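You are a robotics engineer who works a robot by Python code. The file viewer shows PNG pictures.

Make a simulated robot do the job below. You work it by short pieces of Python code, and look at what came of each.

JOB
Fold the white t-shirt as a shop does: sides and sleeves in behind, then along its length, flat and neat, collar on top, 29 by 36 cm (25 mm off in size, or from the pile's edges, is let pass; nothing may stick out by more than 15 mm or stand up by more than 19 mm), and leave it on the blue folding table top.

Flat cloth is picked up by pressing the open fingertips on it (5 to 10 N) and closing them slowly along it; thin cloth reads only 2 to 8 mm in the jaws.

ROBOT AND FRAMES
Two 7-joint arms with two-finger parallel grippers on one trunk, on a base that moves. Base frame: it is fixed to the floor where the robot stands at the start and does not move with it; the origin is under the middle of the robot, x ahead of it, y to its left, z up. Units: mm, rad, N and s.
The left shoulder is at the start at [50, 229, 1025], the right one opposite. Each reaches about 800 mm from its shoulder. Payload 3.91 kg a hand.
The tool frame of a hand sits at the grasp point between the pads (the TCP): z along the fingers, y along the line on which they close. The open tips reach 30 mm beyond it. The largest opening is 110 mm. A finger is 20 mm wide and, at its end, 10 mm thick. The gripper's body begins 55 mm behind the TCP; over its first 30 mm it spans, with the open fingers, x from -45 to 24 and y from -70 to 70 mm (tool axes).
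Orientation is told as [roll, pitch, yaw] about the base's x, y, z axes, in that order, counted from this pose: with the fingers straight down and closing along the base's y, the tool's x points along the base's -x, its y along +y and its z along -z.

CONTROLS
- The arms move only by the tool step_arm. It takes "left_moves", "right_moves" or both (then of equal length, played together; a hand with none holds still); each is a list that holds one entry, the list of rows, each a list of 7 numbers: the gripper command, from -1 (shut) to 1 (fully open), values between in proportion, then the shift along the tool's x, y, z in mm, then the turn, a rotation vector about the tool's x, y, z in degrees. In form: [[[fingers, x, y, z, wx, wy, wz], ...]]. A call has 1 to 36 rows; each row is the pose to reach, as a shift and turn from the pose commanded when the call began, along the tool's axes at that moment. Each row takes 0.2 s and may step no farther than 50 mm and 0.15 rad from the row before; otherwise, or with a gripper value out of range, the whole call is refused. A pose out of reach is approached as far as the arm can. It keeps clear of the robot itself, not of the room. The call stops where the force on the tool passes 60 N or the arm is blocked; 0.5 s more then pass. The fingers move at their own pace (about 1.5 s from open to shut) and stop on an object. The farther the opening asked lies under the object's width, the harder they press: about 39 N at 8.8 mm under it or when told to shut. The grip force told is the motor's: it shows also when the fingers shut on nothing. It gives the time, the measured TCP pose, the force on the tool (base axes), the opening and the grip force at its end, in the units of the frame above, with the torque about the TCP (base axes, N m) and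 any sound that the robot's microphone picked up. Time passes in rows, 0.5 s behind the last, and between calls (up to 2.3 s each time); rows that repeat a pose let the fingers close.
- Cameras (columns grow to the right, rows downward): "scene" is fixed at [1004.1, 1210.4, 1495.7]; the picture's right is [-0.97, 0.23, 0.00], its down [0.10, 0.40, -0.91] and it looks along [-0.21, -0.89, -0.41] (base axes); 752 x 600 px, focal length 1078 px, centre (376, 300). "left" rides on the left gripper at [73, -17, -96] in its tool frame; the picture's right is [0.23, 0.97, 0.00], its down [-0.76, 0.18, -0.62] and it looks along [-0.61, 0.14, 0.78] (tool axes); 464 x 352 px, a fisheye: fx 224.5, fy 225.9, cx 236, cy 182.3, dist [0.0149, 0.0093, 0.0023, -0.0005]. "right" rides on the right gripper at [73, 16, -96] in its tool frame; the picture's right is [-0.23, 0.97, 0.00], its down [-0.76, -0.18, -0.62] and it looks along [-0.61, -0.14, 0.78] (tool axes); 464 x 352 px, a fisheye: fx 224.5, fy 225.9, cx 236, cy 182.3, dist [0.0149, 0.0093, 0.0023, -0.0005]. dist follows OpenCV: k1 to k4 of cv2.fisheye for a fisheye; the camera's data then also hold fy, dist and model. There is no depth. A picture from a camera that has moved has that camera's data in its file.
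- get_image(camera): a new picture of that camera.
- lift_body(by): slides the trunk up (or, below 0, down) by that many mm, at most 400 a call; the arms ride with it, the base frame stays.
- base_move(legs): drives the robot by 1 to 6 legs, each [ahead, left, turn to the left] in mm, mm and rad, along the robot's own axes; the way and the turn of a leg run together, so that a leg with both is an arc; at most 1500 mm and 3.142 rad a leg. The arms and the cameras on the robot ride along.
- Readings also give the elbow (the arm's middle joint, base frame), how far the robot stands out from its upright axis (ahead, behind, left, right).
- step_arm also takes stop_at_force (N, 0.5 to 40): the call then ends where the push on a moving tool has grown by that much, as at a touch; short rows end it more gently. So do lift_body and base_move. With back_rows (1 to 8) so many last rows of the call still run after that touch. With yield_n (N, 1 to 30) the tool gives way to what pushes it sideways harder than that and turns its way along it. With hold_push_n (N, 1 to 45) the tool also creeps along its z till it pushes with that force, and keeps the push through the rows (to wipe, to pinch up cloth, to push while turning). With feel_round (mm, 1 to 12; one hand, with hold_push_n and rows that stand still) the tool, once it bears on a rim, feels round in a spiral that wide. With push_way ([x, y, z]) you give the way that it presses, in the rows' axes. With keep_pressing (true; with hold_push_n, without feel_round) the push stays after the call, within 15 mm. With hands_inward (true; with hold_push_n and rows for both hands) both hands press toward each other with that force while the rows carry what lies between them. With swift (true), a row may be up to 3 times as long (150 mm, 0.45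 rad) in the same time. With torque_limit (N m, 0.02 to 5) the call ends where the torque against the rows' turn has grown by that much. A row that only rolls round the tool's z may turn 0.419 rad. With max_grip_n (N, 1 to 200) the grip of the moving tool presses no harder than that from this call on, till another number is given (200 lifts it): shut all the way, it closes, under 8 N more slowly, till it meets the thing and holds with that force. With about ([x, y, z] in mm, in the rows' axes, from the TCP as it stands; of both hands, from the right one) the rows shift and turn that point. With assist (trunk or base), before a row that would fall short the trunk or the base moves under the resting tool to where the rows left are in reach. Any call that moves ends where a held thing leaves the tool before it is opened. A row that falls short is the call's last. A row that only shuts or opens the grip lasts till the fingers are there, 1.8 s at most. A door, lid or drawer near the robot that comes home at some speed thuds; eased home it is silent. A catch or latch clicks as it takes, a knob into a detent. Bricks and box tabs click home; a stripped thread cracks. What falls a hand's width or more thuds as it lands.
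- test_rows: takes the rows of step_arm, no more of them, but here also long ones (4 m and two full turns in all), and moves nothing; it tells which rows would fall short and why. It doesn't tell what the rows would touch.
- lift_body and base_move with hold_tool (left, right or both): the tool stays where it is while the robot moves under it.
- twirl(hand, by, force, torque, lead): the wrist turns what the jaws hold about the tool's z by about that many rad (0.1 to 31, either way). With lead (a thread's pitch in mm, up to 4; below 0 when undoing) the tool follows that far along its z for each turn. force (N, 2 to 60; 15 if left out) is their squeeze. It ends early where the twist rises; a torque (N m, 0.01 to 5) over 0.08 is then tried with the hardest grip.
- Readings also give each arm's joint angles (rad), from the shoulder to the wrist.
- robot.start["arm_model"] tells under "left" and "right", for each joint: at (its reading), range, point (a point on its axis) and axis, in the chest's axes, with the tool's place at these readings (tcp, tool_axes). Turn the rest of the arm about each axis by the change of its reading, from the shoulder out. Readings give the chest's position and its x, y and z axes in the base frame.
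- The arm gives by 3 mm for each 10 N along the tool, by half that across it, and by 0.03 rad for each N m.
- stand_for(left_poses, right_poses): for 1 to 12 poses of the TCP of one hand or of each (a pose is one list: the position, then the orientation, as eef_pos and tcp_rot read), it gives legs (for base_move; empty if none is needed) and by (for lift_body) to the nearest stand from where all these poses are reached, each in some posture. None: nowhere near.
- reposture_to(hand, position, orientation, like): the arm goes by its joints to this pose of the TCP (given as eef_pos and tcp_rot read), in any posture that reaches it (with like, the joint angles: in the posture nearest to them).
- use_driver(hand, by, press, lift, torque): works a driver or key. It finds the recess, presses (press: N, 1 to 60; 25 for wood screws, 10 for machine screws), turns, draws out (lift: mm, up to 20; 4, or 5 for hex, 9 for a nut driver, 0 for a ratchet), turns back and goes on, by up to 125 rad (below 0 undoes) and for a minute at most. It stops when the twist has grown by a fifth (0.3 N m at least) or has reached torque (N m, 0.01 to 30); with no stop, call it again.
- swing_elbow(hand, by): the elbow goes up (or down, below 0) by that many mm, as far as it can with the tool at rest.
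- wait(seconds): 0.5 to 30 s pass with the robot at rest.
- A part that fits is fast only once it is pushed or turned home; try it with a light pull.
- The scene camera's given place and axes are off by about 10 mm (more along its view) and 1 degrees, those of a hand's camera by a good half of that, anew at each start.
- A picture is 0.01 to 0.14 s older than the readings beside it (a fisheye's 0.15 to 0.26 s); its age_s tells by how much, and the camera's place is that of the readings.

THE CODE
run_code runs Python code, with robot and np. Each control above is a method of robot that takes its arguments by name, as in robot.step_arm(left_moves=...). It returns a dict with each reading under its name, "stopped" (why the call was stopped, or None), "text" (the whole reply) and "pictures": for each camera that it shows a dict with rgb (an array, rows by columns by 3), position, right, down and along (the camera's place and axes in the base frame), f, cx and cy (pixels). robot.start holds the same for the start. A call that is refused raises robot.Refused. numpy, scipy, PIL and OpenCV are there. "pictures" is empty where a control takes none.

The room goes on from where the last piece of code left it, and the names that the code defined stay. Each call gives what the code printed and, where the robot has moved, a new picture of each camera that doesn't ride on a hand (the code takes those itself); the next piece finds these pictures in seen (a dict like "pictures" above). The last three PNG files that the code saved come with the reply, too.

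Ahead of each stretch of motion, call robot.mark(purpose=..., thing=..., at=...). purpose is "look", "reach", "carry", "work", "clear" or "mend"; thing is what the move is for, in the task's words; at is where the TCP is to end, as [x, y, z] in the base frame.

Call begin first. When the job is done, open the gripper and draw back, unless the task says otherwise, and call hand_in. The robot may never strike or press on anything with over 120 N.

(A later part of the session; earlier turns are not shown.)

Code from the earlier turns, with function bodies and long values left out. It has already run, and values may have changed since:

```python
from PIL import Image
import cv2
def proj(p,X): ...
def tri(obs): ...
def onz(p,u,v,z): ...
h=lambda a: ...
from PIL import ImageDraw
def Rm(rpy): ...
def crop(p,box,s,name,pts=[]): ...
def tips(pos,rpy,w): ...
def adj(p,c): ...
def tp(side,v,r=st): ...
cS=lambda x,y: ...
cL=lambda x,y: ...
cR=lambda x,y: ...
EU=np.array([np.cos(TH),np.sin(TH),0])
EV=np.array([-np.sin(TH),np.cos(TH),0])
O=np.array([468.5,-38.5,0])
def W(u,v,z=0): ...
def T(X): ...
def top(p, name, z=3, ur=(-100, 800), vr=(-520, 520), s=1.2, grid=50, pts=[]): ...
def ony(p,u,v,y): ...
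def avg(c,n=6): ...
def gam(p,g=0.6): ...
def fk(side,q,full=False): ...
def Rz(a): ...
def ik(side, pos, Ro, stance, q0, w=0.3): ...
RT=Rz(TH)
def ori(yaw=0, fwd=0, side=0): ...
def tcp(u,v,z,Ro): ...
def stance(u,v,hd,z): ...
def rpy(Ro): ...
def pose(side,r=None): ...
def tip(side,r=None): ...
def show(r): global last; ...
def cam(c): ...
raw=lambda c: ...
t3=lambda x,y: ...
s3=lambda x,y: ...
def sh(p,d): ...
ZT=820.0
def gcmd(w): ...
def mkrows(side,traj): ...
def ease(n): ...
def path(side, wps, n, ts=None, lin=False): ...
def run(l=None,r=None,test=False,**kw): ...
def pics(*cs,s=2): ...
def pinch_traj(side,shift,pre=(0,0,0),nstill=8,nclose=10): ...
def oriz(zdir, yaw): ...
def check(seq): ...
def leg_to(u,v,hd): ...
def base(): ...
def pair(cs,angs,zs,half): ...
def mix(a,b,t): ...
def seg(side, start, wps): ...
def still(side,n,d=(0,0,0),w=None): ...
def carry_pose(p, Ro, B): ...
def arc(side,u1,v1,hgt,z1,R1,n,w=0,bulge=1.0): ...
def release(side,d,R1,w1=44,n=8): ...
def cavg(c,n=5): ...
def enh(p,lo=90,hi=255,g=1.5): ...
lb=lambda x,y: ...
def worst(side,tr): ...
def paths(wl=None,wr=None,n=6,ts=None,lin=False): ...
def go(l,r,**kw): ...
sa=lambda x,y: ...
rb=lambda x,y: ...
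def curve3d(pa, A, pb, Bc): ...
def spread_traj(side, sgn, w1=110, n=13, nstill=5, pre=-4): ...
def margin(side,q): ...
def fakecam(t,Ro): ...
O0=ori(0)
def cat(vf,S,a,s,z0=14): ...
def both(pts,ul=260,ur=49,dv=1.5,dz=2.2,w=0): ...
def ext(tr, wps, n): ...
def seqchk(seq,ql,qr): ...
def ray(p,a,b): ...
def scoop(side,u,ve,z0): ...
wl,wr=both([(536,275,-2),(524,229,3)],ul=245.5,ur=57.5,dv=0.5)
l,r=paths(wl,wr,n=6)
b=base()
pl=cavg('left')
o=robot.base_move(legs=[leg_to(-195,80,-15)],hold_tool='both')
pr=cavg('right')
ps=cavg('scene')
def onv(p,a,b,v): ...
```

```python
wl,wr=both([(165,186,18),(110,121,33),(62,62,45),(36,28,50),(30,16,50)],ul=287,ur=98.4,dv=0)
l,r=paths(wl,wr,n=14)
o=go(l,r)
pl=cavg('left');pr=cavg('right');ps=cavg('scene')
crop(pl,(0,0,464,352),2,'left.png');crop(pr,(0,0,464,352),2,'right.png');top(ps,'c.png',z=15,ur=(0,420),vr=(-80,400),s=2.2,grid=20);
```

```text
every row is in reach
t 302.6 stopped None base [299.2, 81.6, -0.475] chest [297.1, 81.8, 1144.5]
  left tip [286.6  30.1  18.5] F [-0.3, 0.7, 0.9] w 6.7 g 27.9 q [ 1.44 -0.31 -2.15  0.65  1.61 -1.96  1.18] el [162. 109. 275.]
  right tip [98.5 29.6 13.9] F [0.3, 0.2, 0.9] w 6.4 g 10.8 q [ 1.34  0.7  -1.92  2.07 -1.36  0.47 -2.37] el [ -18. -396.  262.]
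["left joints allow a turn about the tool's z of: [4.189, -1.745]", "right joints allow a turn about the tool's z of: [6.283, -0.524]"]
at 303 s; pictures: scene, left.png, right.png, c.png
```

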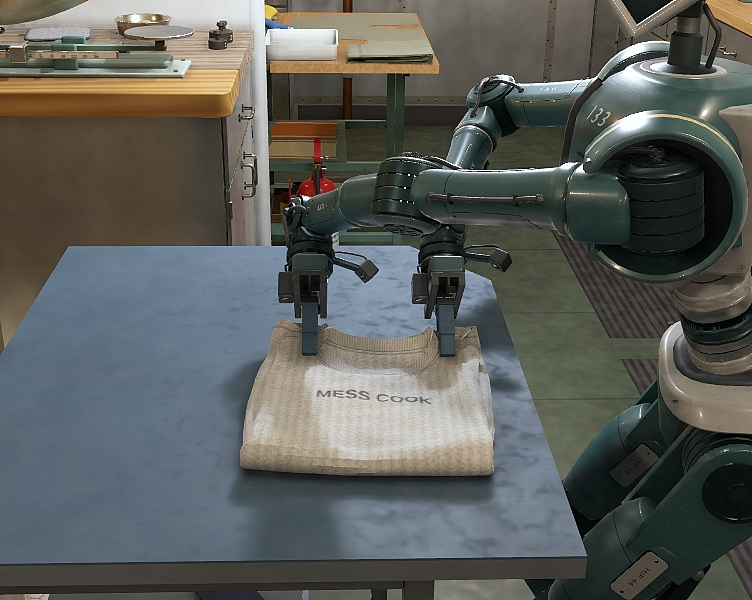

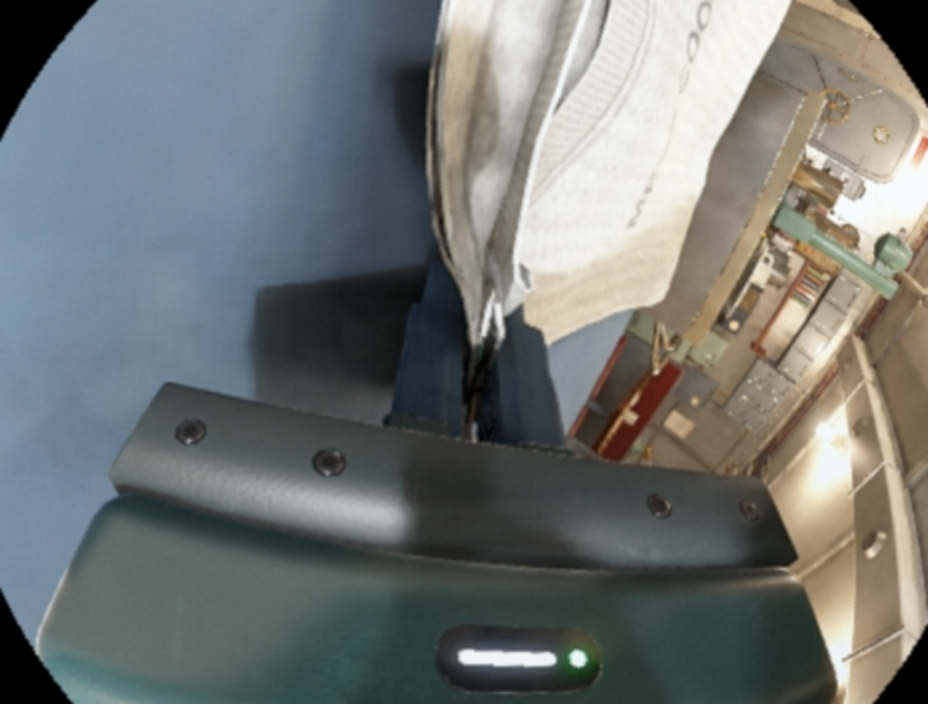

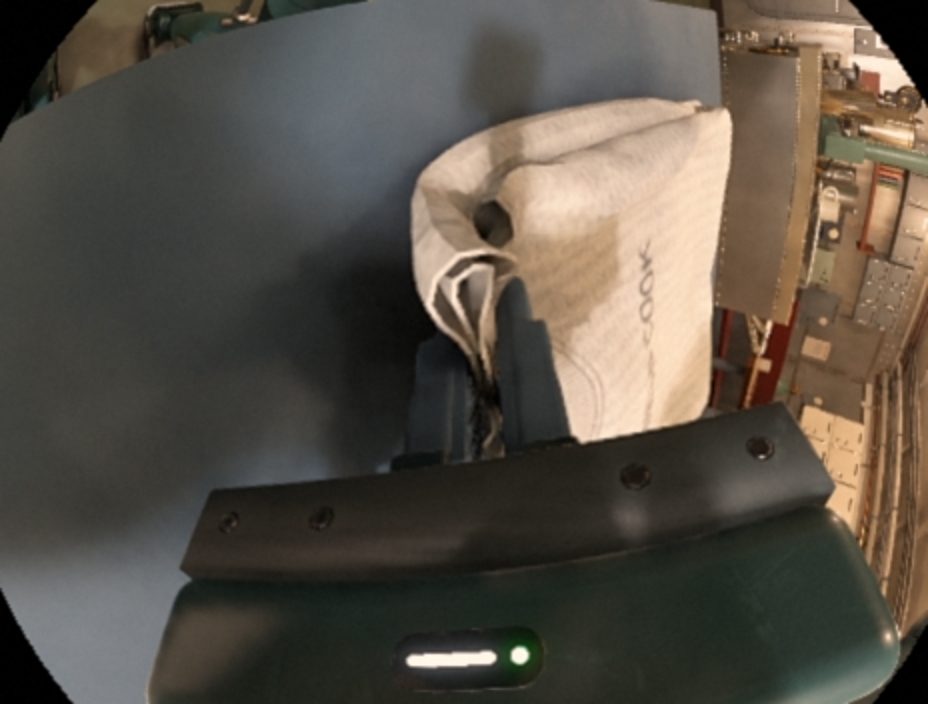

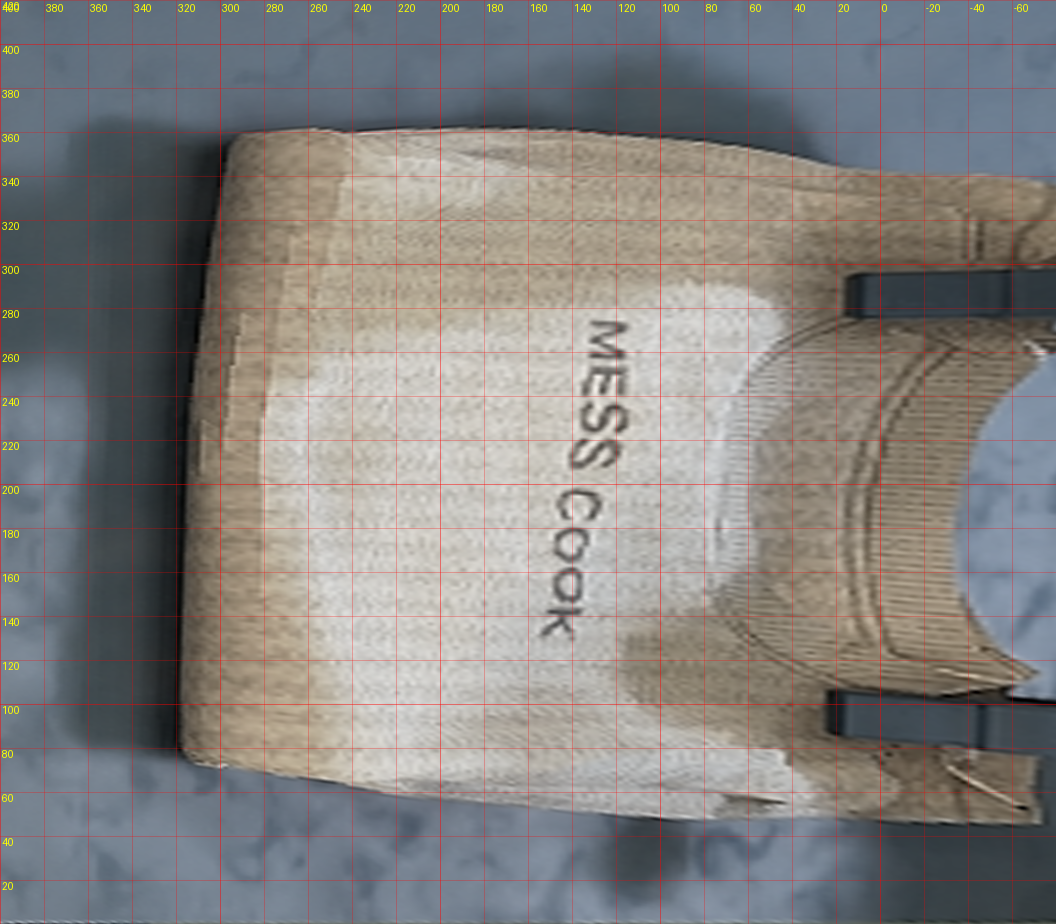

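```python
robot.mark(purpose='clear',thing='folded t-shirt',at=tcp(98,10,110,O0).tolist())
Rr=pose('right')[1];yv=RT.T@ori(0,0,50)[:,1]
def rel(side,dz):
    p=tip(side);Ra=pose(side)[1];u=p[0]
    tr=[(p+yv*(w-7)/2,Ra,w) for w in (16,28,36)]
    q=tr[-1][0]
    return ext(tr,[(q+[0,-24,1],ori(0,0,47),36),(q+[0,-52,6],ori(0,0,40),36),((u,-36,70+dz),ori(0,0,22),30),((u,0,125+dz),ori(0,0,3),14)],13)
l=rel('left',2);r=rel('right',-2)
print(worst('left',l),worst('right',r))
o=run(l,r,test=True)
if 'every row' in o['text']:
    o=run(l,r)
    pl=cavg('left');pr=cavg('right');ps=cavg('scene')
    crop(pl,(0,0,464,352),2,'left.png');crop(pr,(0,0,464,352),2,'right.png');crop(ps,(210,280,540,520),4,'c.png')
```

```text
0.7041575552763149 0.702134950941296
every row is in reach
t 306.5 stopped None base [299.2, 81.6, -0.475] chest [297.1, 81.7, 1144.4]
  left tip [287.   -0.  126.6] F [-0.1, 0.0, 0.1] w 13.7 g 0.0 q [ 1.76  0.29 -1.77  1.47  1.76 -1.5   1.41] el [219. 280. 378.]
  right tip [ 99.    0.5 123.4] F [-0.3, 0.7, -0.3] w 15.4 g 0.0 q [ 1.97  0.28 -1.87  2.11 -1.3   1.18 -1.68] el [  51. -291.  438.]
["left joints allow a turn about the tool's z of: [4.363, -1.571]", "right joints allow a turn about the tool's z of: [5.411, -1.222]"]
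at 307 s; pictures: scene, left.png, right.png, c.png
```

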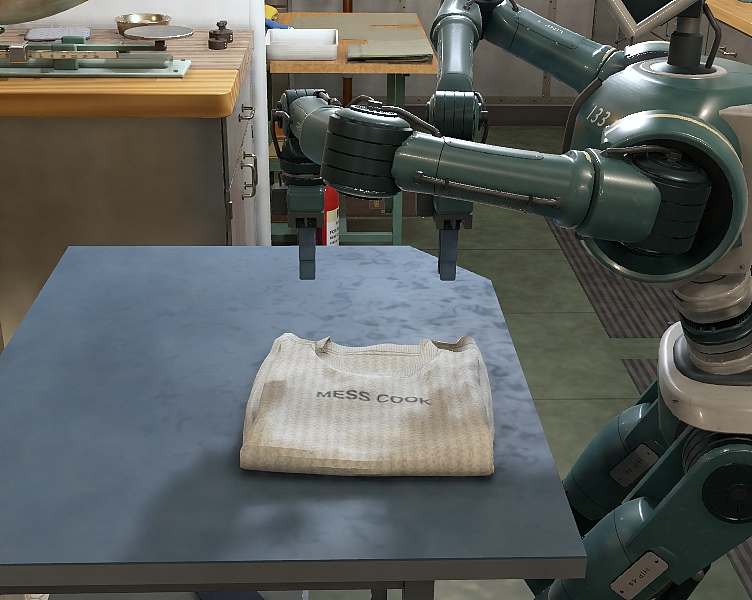

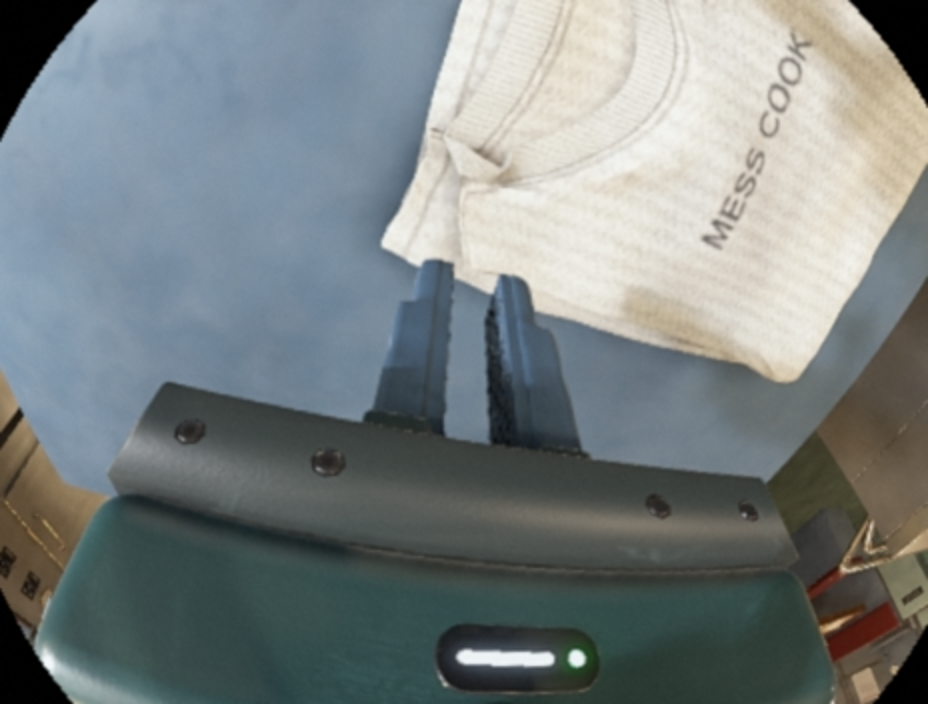

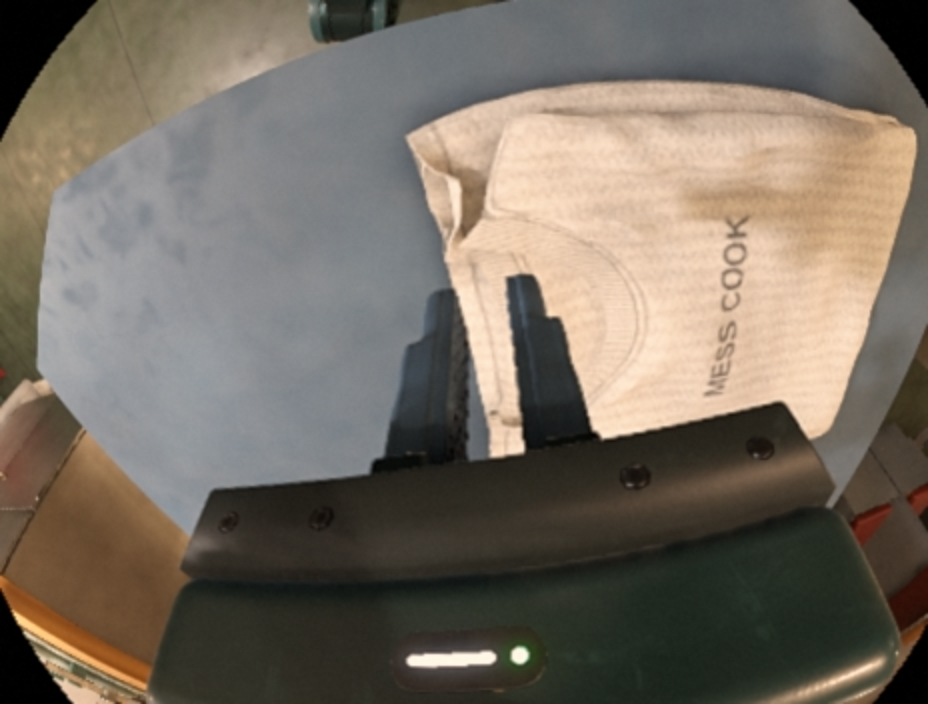

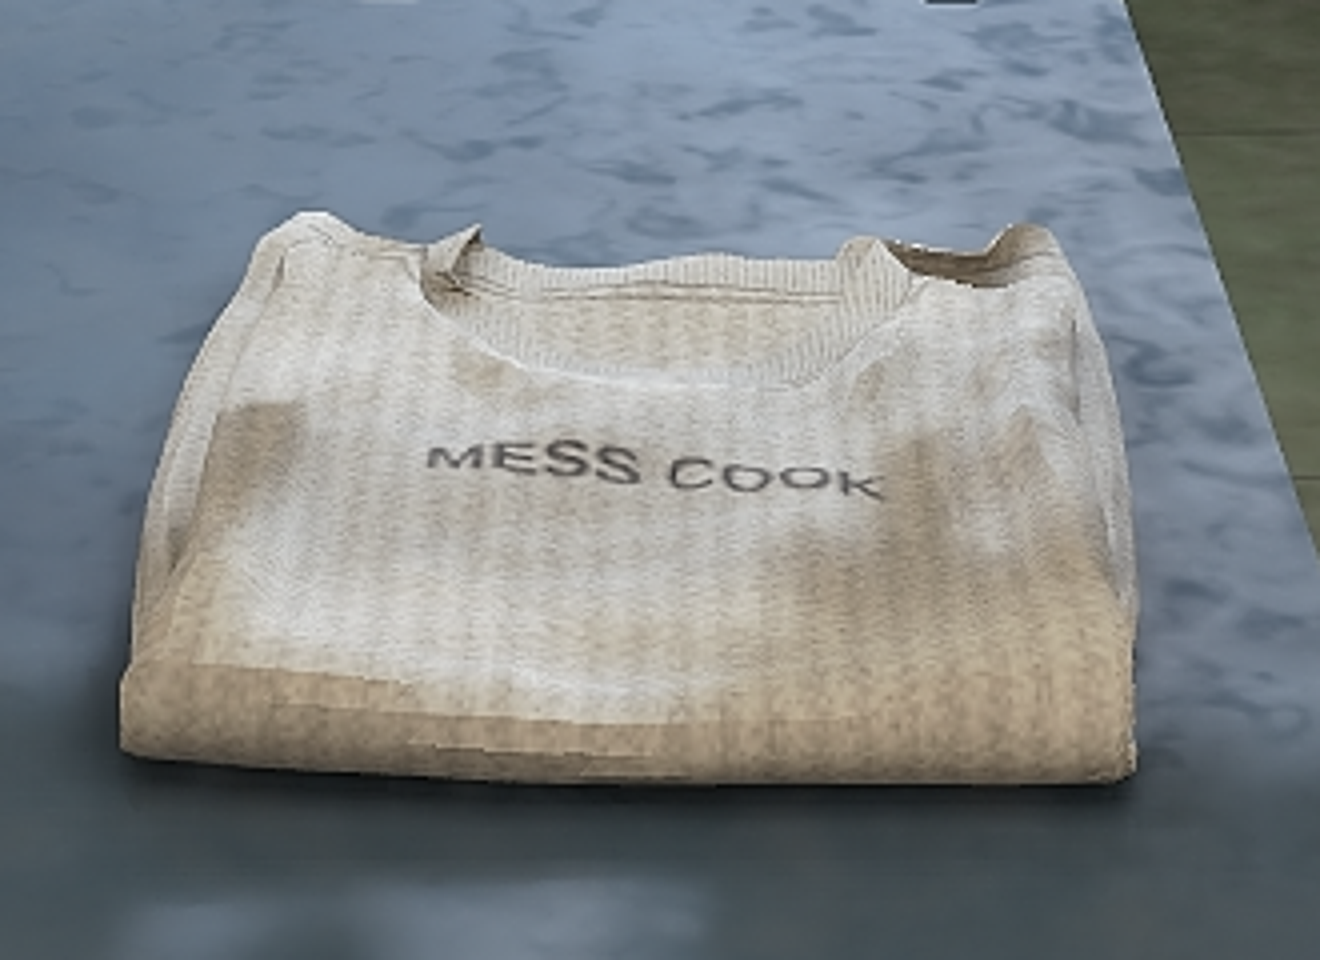

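```python
top(pl,'a.png',z=15,ur=(20,400),vr=(-60,360),s=2.5,grid=20)
top(pr,'b.png',z=15,ur=(20,400),vr=(-60,360),s=2.5,grid=20)
top(ps,'c.png',z=15,ur=(20,400),vr=(-60,360),s=2.5,grid=20)
for n,p in (('l',pl),('r',pr),('s',ps)): print(n,T(np.array(p['position'])).round())
```

```text
l [215. -22. 255.]
r [ 21.   8. 253.]
s [ 249. 1337.  685.]
at 307 s; pictures: a.png, b.png, c.png
```

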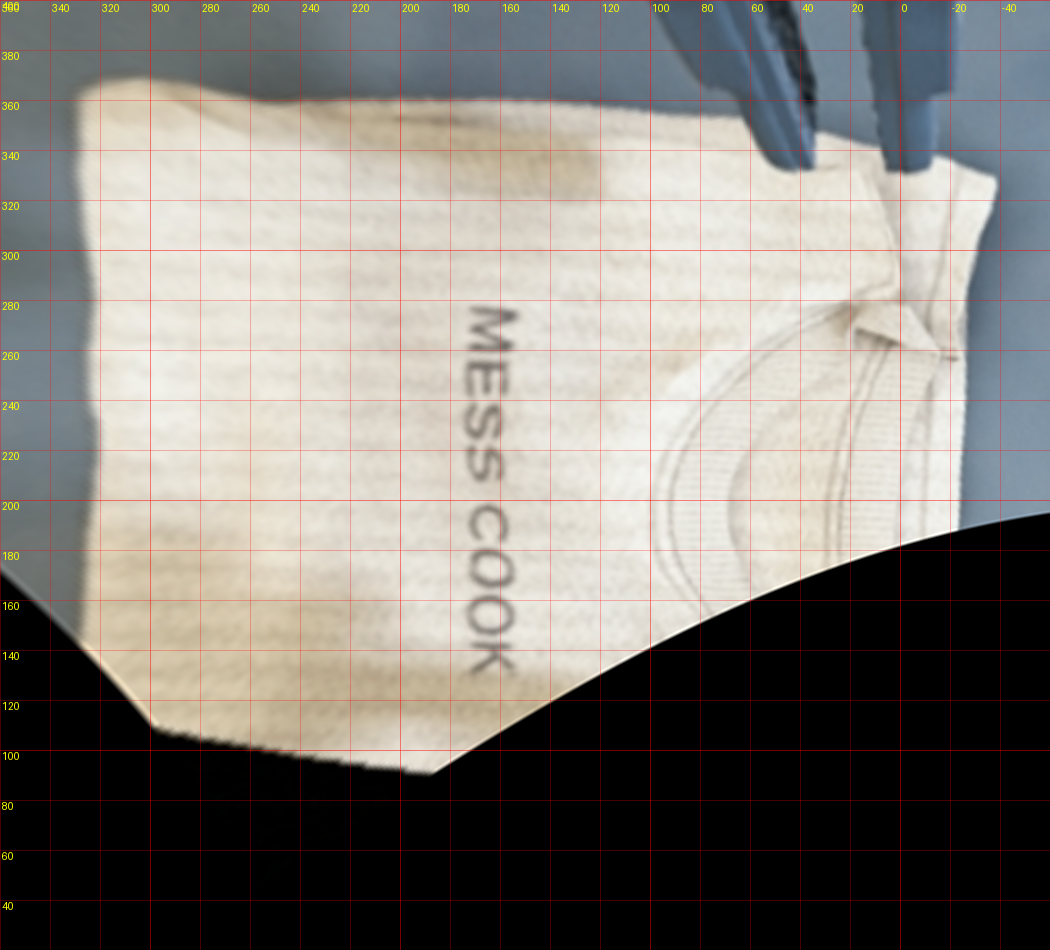

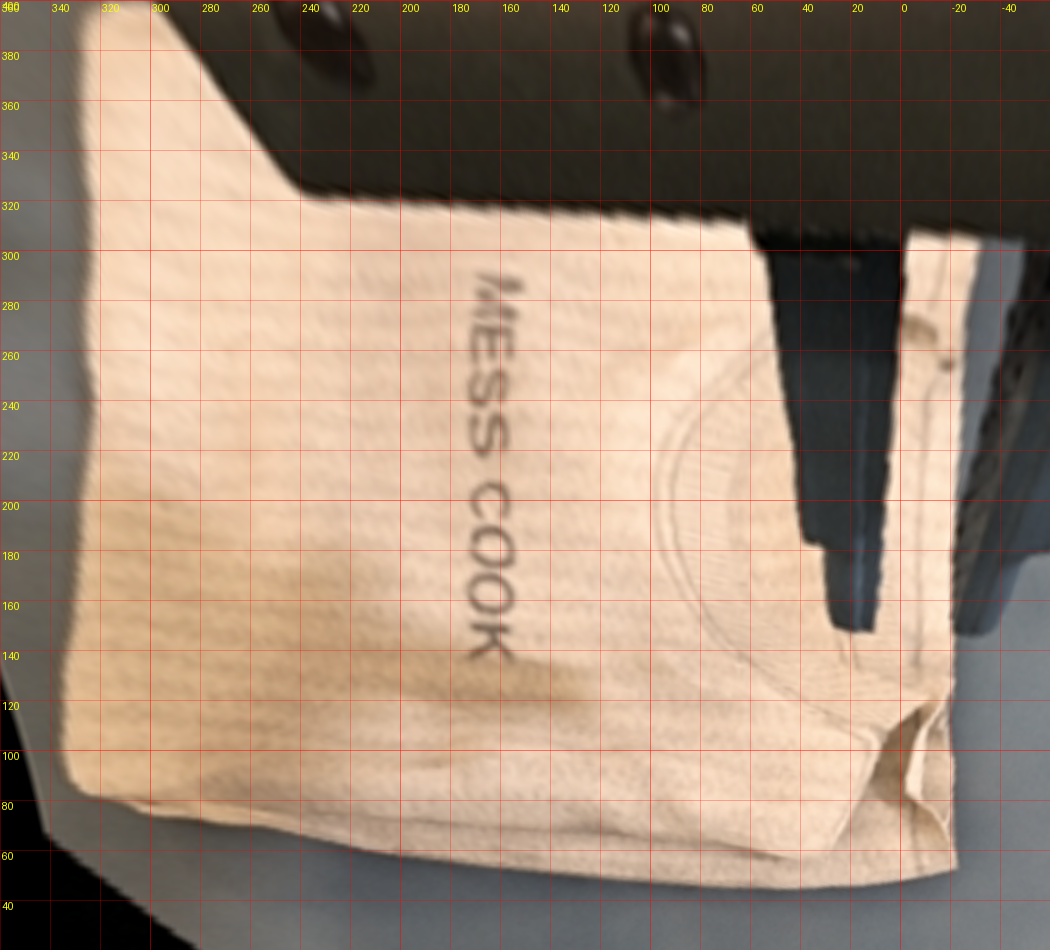

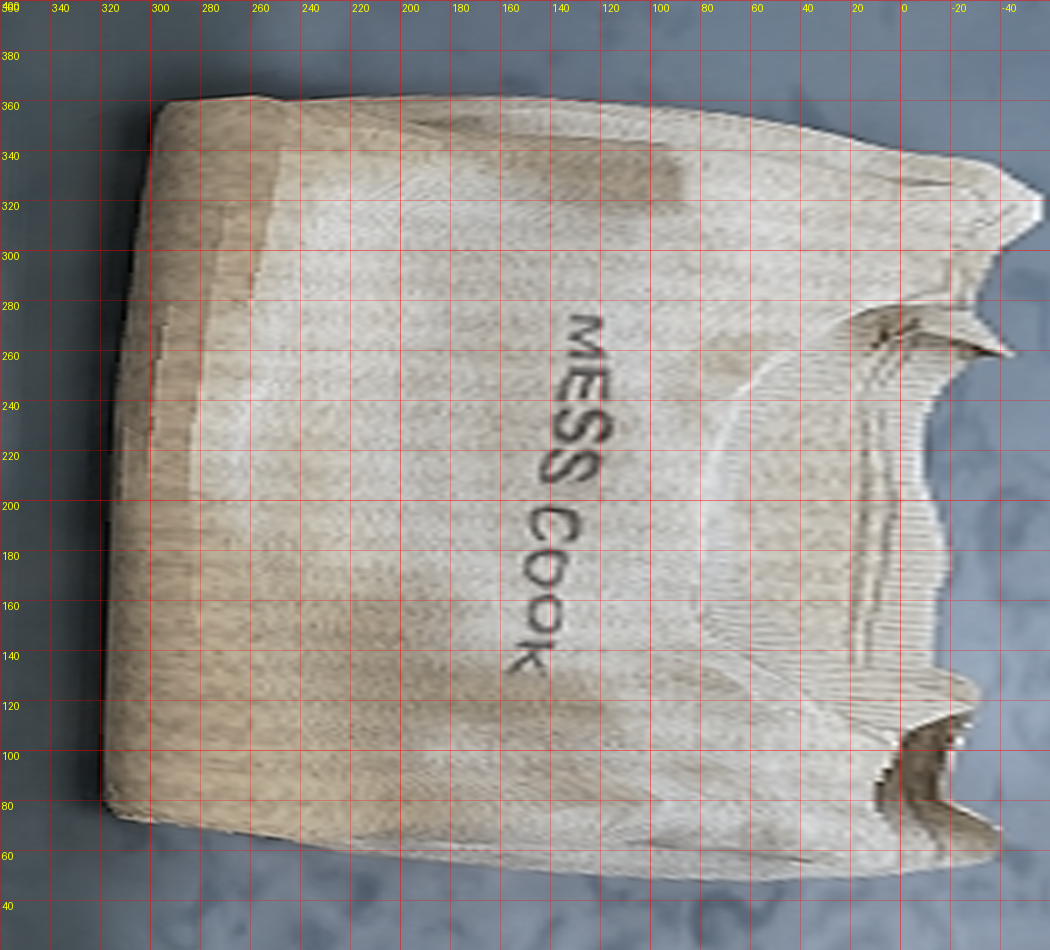

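```python
from scipy.ndimage import gaussian_filter as gf
def cav(c,n=12):
    p=cam(c);acc=p['rgb'].astype(float)
    for i in range(n-1): acc+=cam(c)['rgb']
    p=dict(p);p['rgb']=acc/n;return p
def warp(p,U,V,z,off=(0,0)):
    X=O+(U+off[0])[...,None]*EU+(V+off[1])[...,None]*EV+np.array([0,0,1.])*(ZT+np.asarray(z,float))[...,None]
    a,b=proj(p,X);g=np.log(p['rgb'].astype('f4').mean(2)+8).astype('f4')
    return cv2.remap(g,a.astype('f4'),b.astype('f4'),cv2.INTER_CUBIC,borderValue=np.nan)
def hmap(P,pairs,ur,vr,zs=np.arange(0,60,1.),win=7,lo=0.8,hi=3.5,offs=None):
    us=np.arange(ur[1],ur[0],-1.);vs=np.arange(vr[1],vr[0],-1.);V,U=np.meshgrid(vs,us);C=[]
    for z in zs:
        F=[]
        for i,p in enumerate(P):
            g=warp(p,U,V,np.full(U.shape,z),offs[i] if offs else (0,0));m=np.isfinite(g);g=np.where(m,g,0)
            f=(gf(g,lo)-gf(g,hi))*(gf(m*1.,hi)>0.98);f=f/np.sqrt(gf(f*f,4)+1e-5);F.append(f)
        C.append([gf(F[i]*F[j],win) for i,j in pairs])
    return us,vs,np.array(C)
PL,PR,PS=cav('left'),cav('right'),cav('scene')
us,vs,C=hmap([PL,PR,PS],[(0,1),(0,2),(1,2)],(30,380),(-50,340))
def hshow(C,zs,name,us,vs,thr=0.2):
    Z=zs[C.argmax(0)];q=C.max(0)
    im=cv2.applyColorMap(np.clip(Z/55*255,0,255).astype('u1'),cv2.COLORMAP_TURBO)[...,::-1].copy();im[q<thr]//=4
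    im=Image.fromarray(im).resize((im.shape[1]*3,im.shape[0]*3),Image.NEAREST);d=ImageDraw.Draw(im)
    for i in range(10,len(us),20):
        for j in range(10,len(vs),20):
            if q[i,j]>=thr: d.text((j*3-5,i*3-5),'%d'%Z[i,j],fill=(0,0,0))
    for i in range(10,len(us),20): d.text((0,i*3-5),'%d'%us[i],fill=(255,255,255))
    for j in range(10,len(vs),20): d.text((j*3-8,0),'%d'%vs[j],fill=(255,255,255))
    im.save(name);return Z,q
zs=np.arange(0,60,1.)
for k,n in enumerate('abc'): hshow(C[:,k],zs,n+'.png',us,vs,0.25)
```

```text
at 307 s; pictures: a.png, b.png, c.png
```

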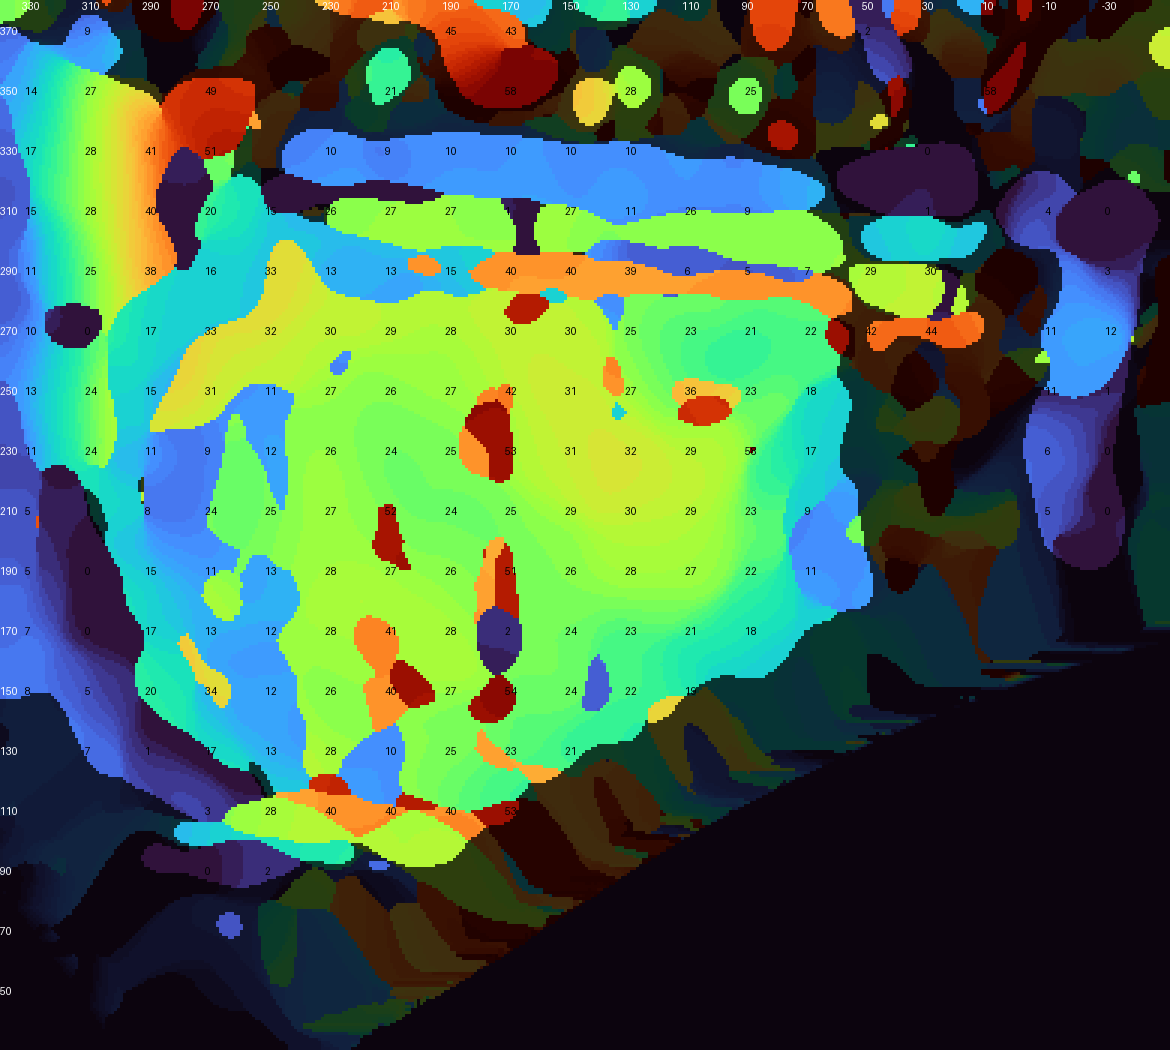

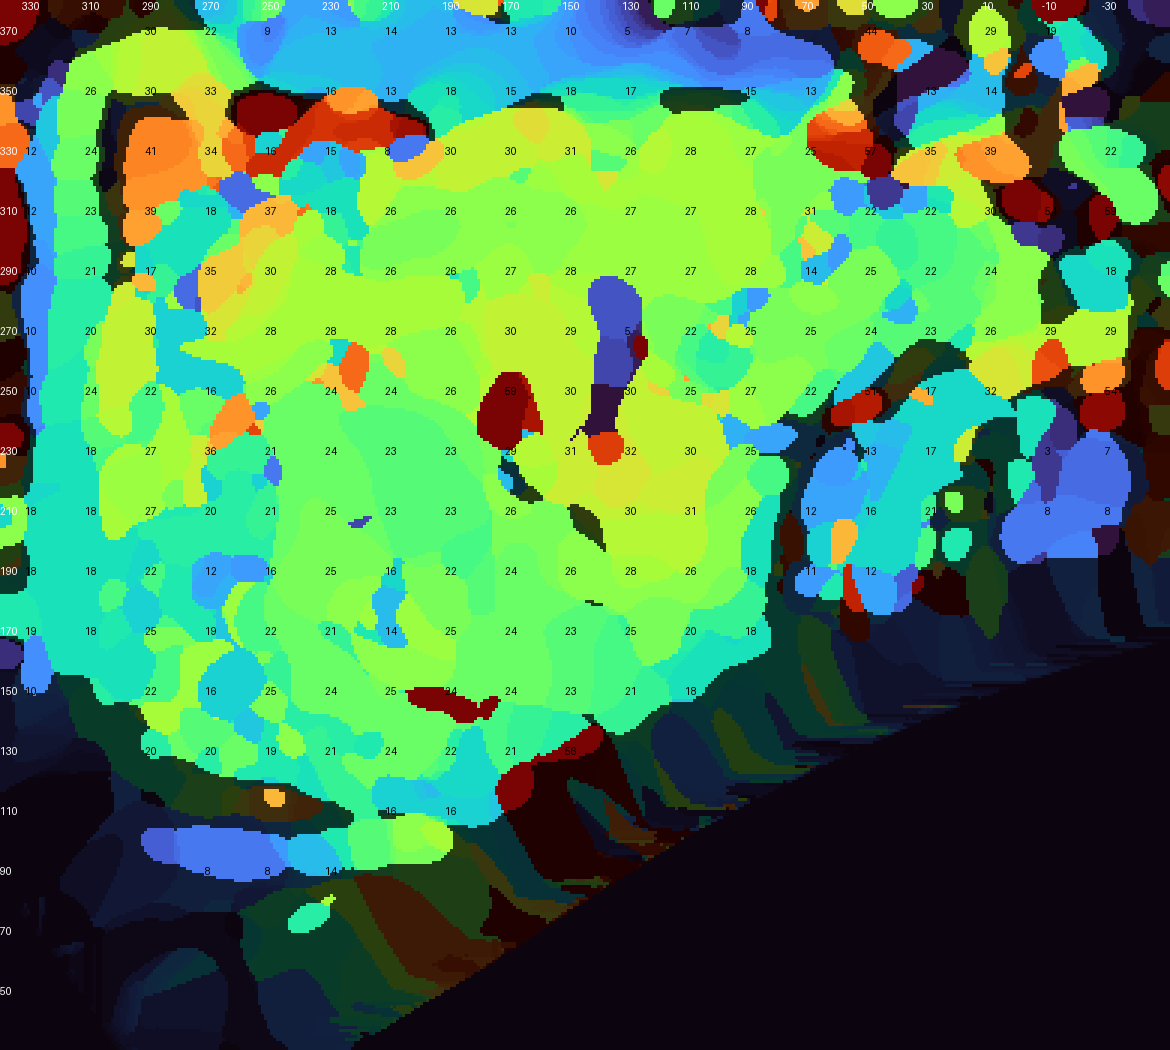

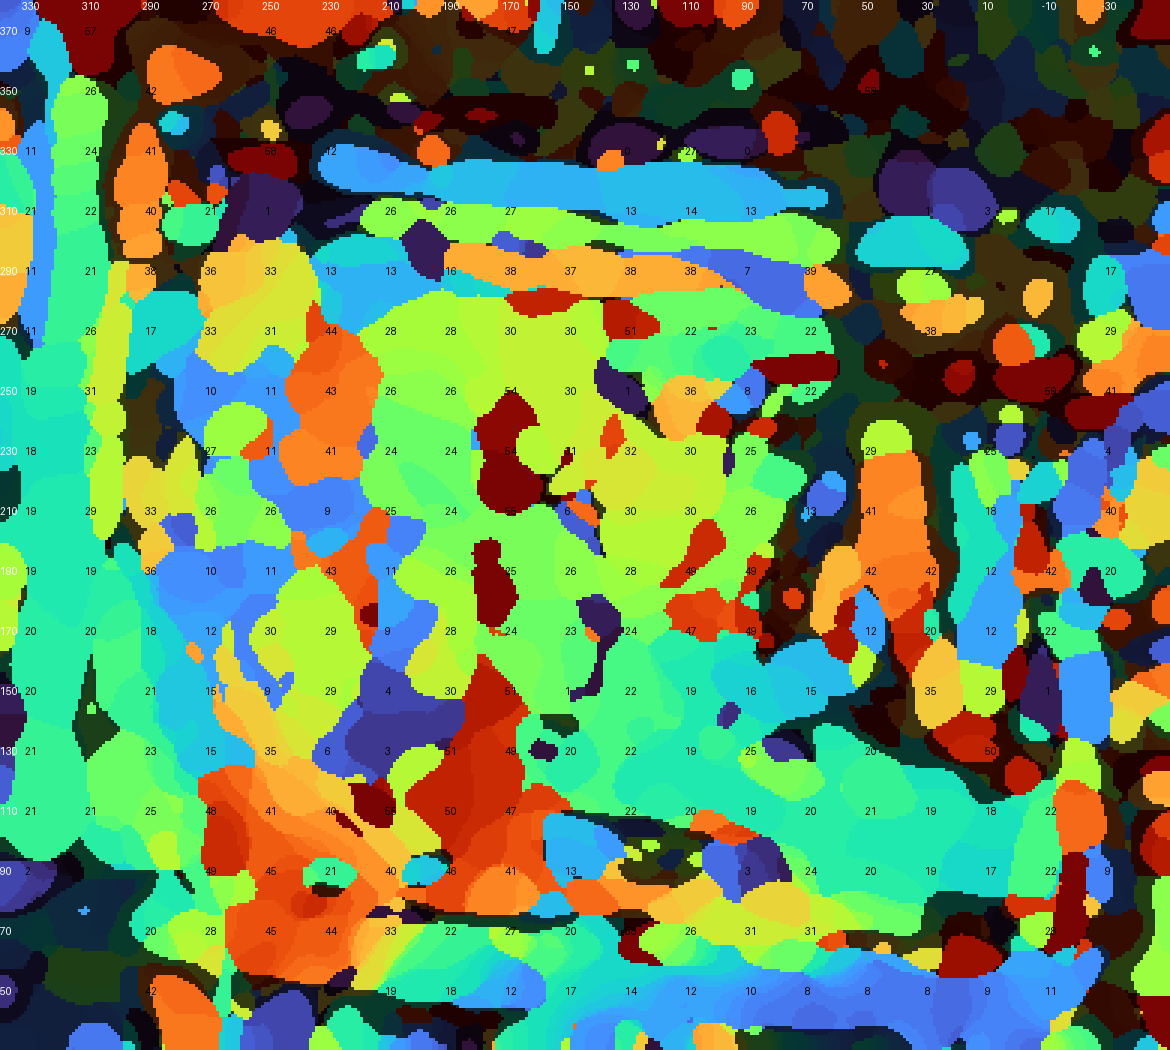

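```python
def u8(p): q=dict(p);q['rgb']=p['rgb'].astype('u1');return q
def zoom(p,box,s,name,lo=None,hi=None):
    a=p['rgb'][box[1]:box[3],box[0]:box[2]].astype('f4')
    lo=np.percentile(a,2) if lo is None else lo;hi=np.percentile(a,99.5) if hi is None else hi
    a=np.clip((a-lo)/(hi-lo),0,1)**1.8*255
    im=Image.fromarray(a.astype('u1')).resize((a.shape[1]*s,a.shape[0]*s),Image.BICUBIC);d=ImageDraw.Draw(im)
    for x in range((box[0]//10+1)*10,box[2],10): d.text(((x-box[0]+.5)*s,0),str(x),fill=(255,0,0));d.line([(x-box[0]+.5)*s,10,(x-box[0]+.5)*s,18],fill=(255,0,0))
    for y in range((box[1]//10+1)*10,box[3],10): d.text((0,(y-box[1]+.5)*s-5),str(y),fill=(255,0,0));d.line([20,(y-box[1]+.5)*s,28,(y-box[1]+.5)*s],fill=(255,0,0))
    im.save(name)
zoom(PL,(180,20,300,150),8,'a.png');zoom(PR,(190,40,310,230),6,'b.png');zoom(PS,(260,320,500,390),6,'c.png')
```

```text
at 307 s; pictures: a.png, b.png, c.png
```

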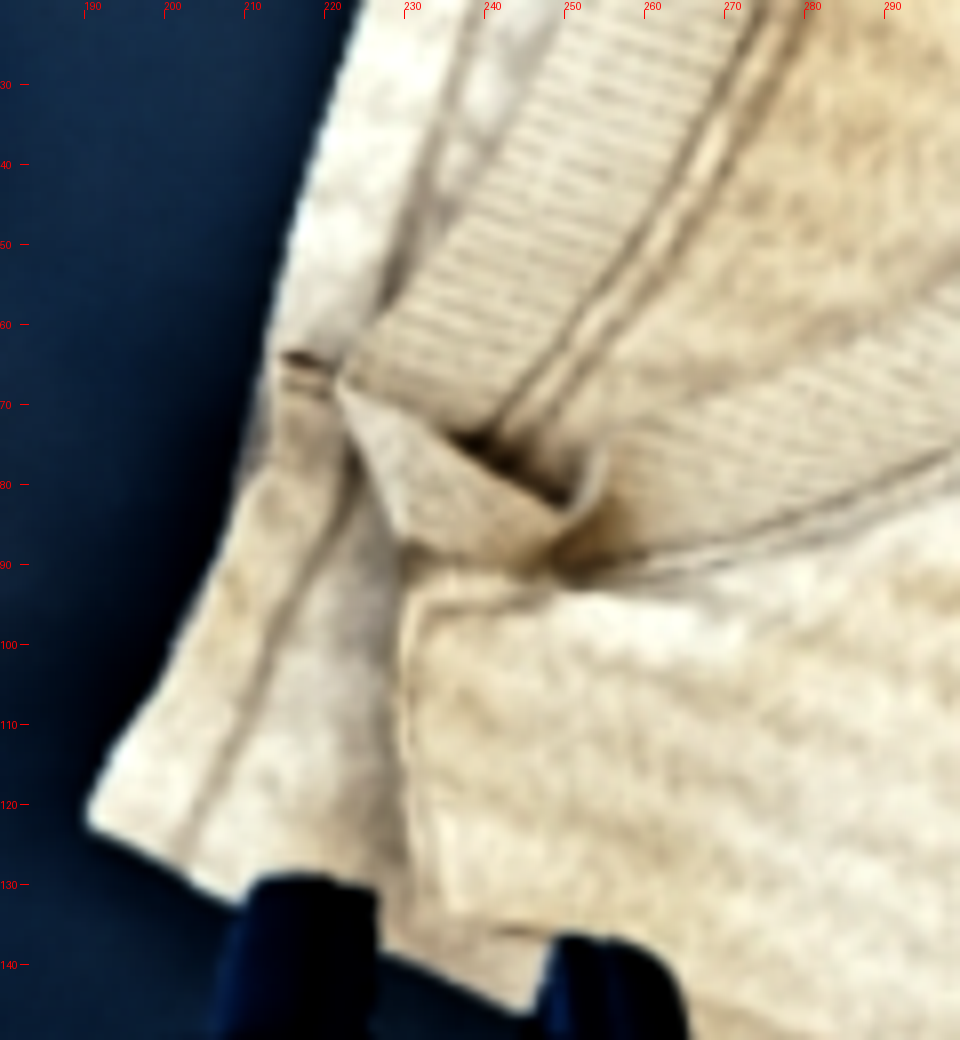

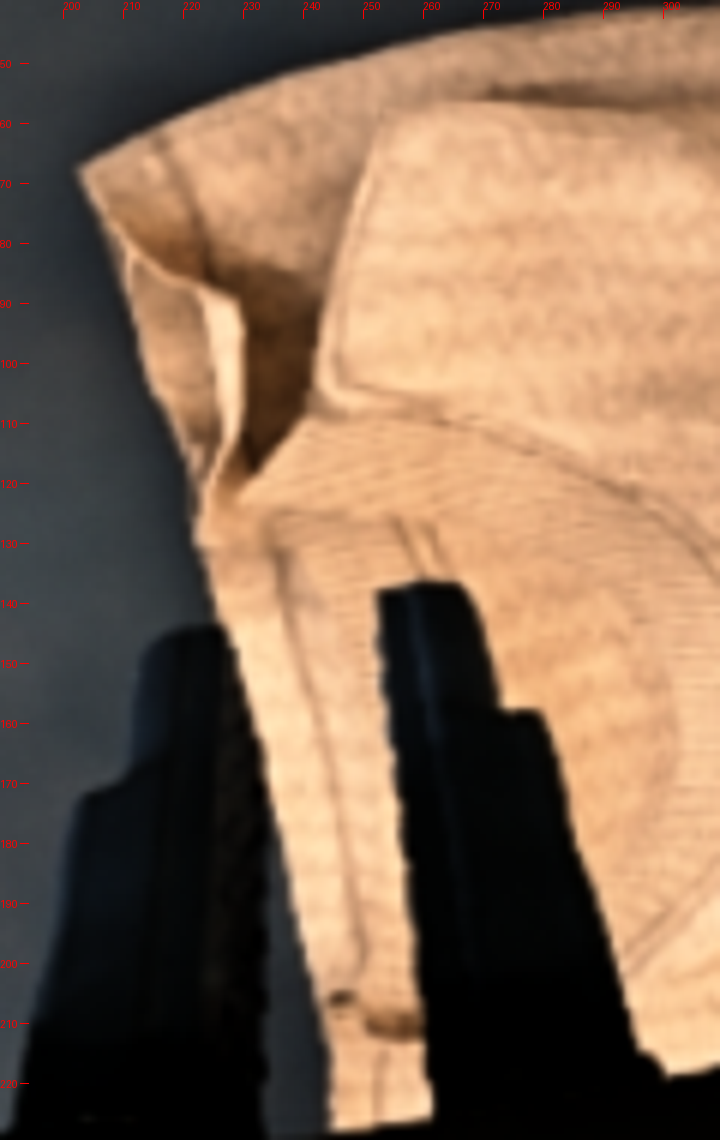

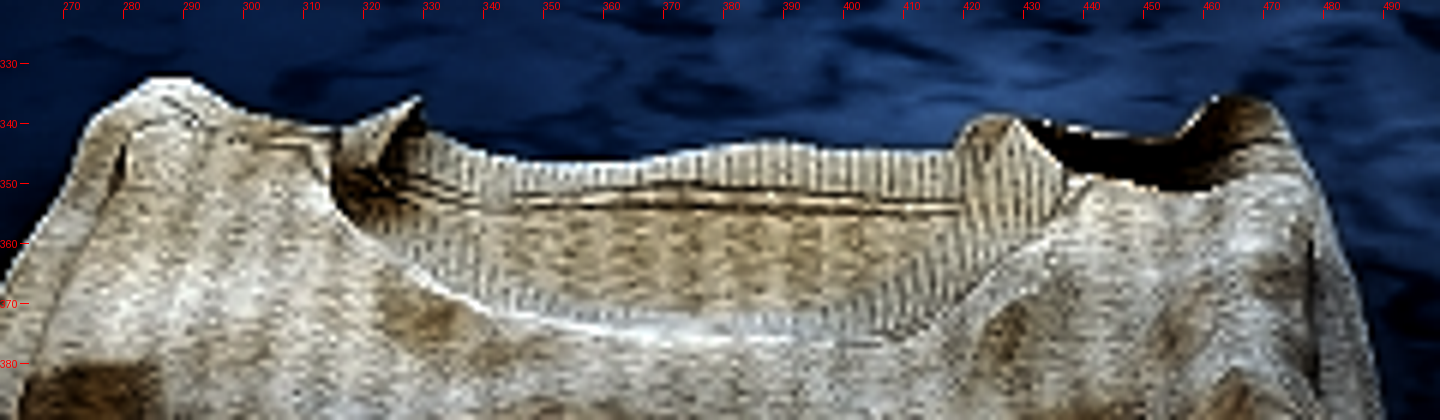

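```python
for n,obs in [('far tip',[(PL,221.5,67.5),(PS,329,335.5)]),('band peak',[(PL,249.5,85),(PS,322,347)]),('far seam',[(PL,230,89),(PS,315,342)]),('far hem',[(PL,195,112),(PS,287,332.3)]),('far hem corner',[(PL,190.5,121.5),(PS,275,339)]),
  ('near tip',[(PR,228,123),(PS,428,339)]),('near seam',[(PR,242,108),(PS,438,349)]),('near flap',[(PR,229,90),(PS,455,343)]),('near hem',[(PR,211,82),(PS,464,335.5)]),('near corner',[(PR,202.5,67.5),(PS,473,339)]),('near shoulder',[(PR,255,59),(PS,477,355)])]:
    X,e=tri(obs);print(n,T(X).round(),np.round(np.array(e,float),1).tolist())
```

```text
far tip [257. -16.  29.] [[-0.3, 0.8], [0.6, 0.1]]
band peak [268.  16.  27.] [[0.1, -0.2], [-0.2, -0.0]]
far seam [277.  -3.  26.] [[-0.0, 0.1], [0.1, 0.0]]
far hem [314. -35.  24.] [[-1.0, 2.9], [2.2, 0.9]]
far hem corner [332. -39.  12.] [[-0.8, 2.5], [2.0, 1.0]]
near tip [119. -12.  23.] [[-0.1, 1.1], [0.8, 0.4]]
near seam [107.   7.  17.] [[-0.0, 0.5], [0.3, 0.2]]
near flap [83. -2. 22.] [[-0.0, 0.6], [0.4, 0.1]]
near hem [ 68. -17.  26.] [[0.0, 0.5], [0.4, 0.1]]
near corner [ 54. -23.  18.] [[0.1, 1.4], [1.0, 0.2]]
near shoulder [57. 31. 20.] [[0.0, 0.0], [0.0, 0.0]]
at 307 s; pictures: none, as the robot has not moved
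```

```python
robot.mark(purpose='work',thing='press the fold of the t-shirt flat',at=tcp(90,232,14,O0).tolist())
b=base();o=robot.base_move(legs=[leg_to(b[0],b[1]+228,b[2])]);show(o)
PL,PR,PS=cav('left'),cav('right'),cav('scene')
top(u8(PL),'a.png',z=25,ur=(140,400),vr=(120,360),s=3.6,grid=20)
top(u8(PR),'b.png',z=25,ur=(20,280),vr=(120,360),s=3.6,grid=20)
us,vs,C=hmap([PL,PR],[(0,1)],(150,380),(120,340));hshow(C[:,0],zs,'c.png',us,vs,0.25)
for n,p in (('l',PL),('r',PR)): print(n,T(np.array(p['position'])).round())
```

```text
t 308.9 stopped None base [344.8, 302.5, -0.481] chest [347.2, 305.2, 1144.3]
  left tip [287.9 228.4 126.6] F [-0.3, 0.5, 0.2] w 13.7 g 0.1 q [ 1.76  0.29 -1.77  1.47  1.76 -1.5   1.4 ] el [221. 508. 378.]
  right tip [ 99.7 228.7 123.1] F [-0.4, 0.9, 0.0] w 15.4 g 0.2 q [ 1.97  0.28 -1.87  2.11 -1.3   1.18 -1.68] el [ 52. -64. 438.]
l [216. 206. 255.]
r [ 22. 237. 253.]
at 309 s; pictures: scene, a.png, b.png, c.png
```

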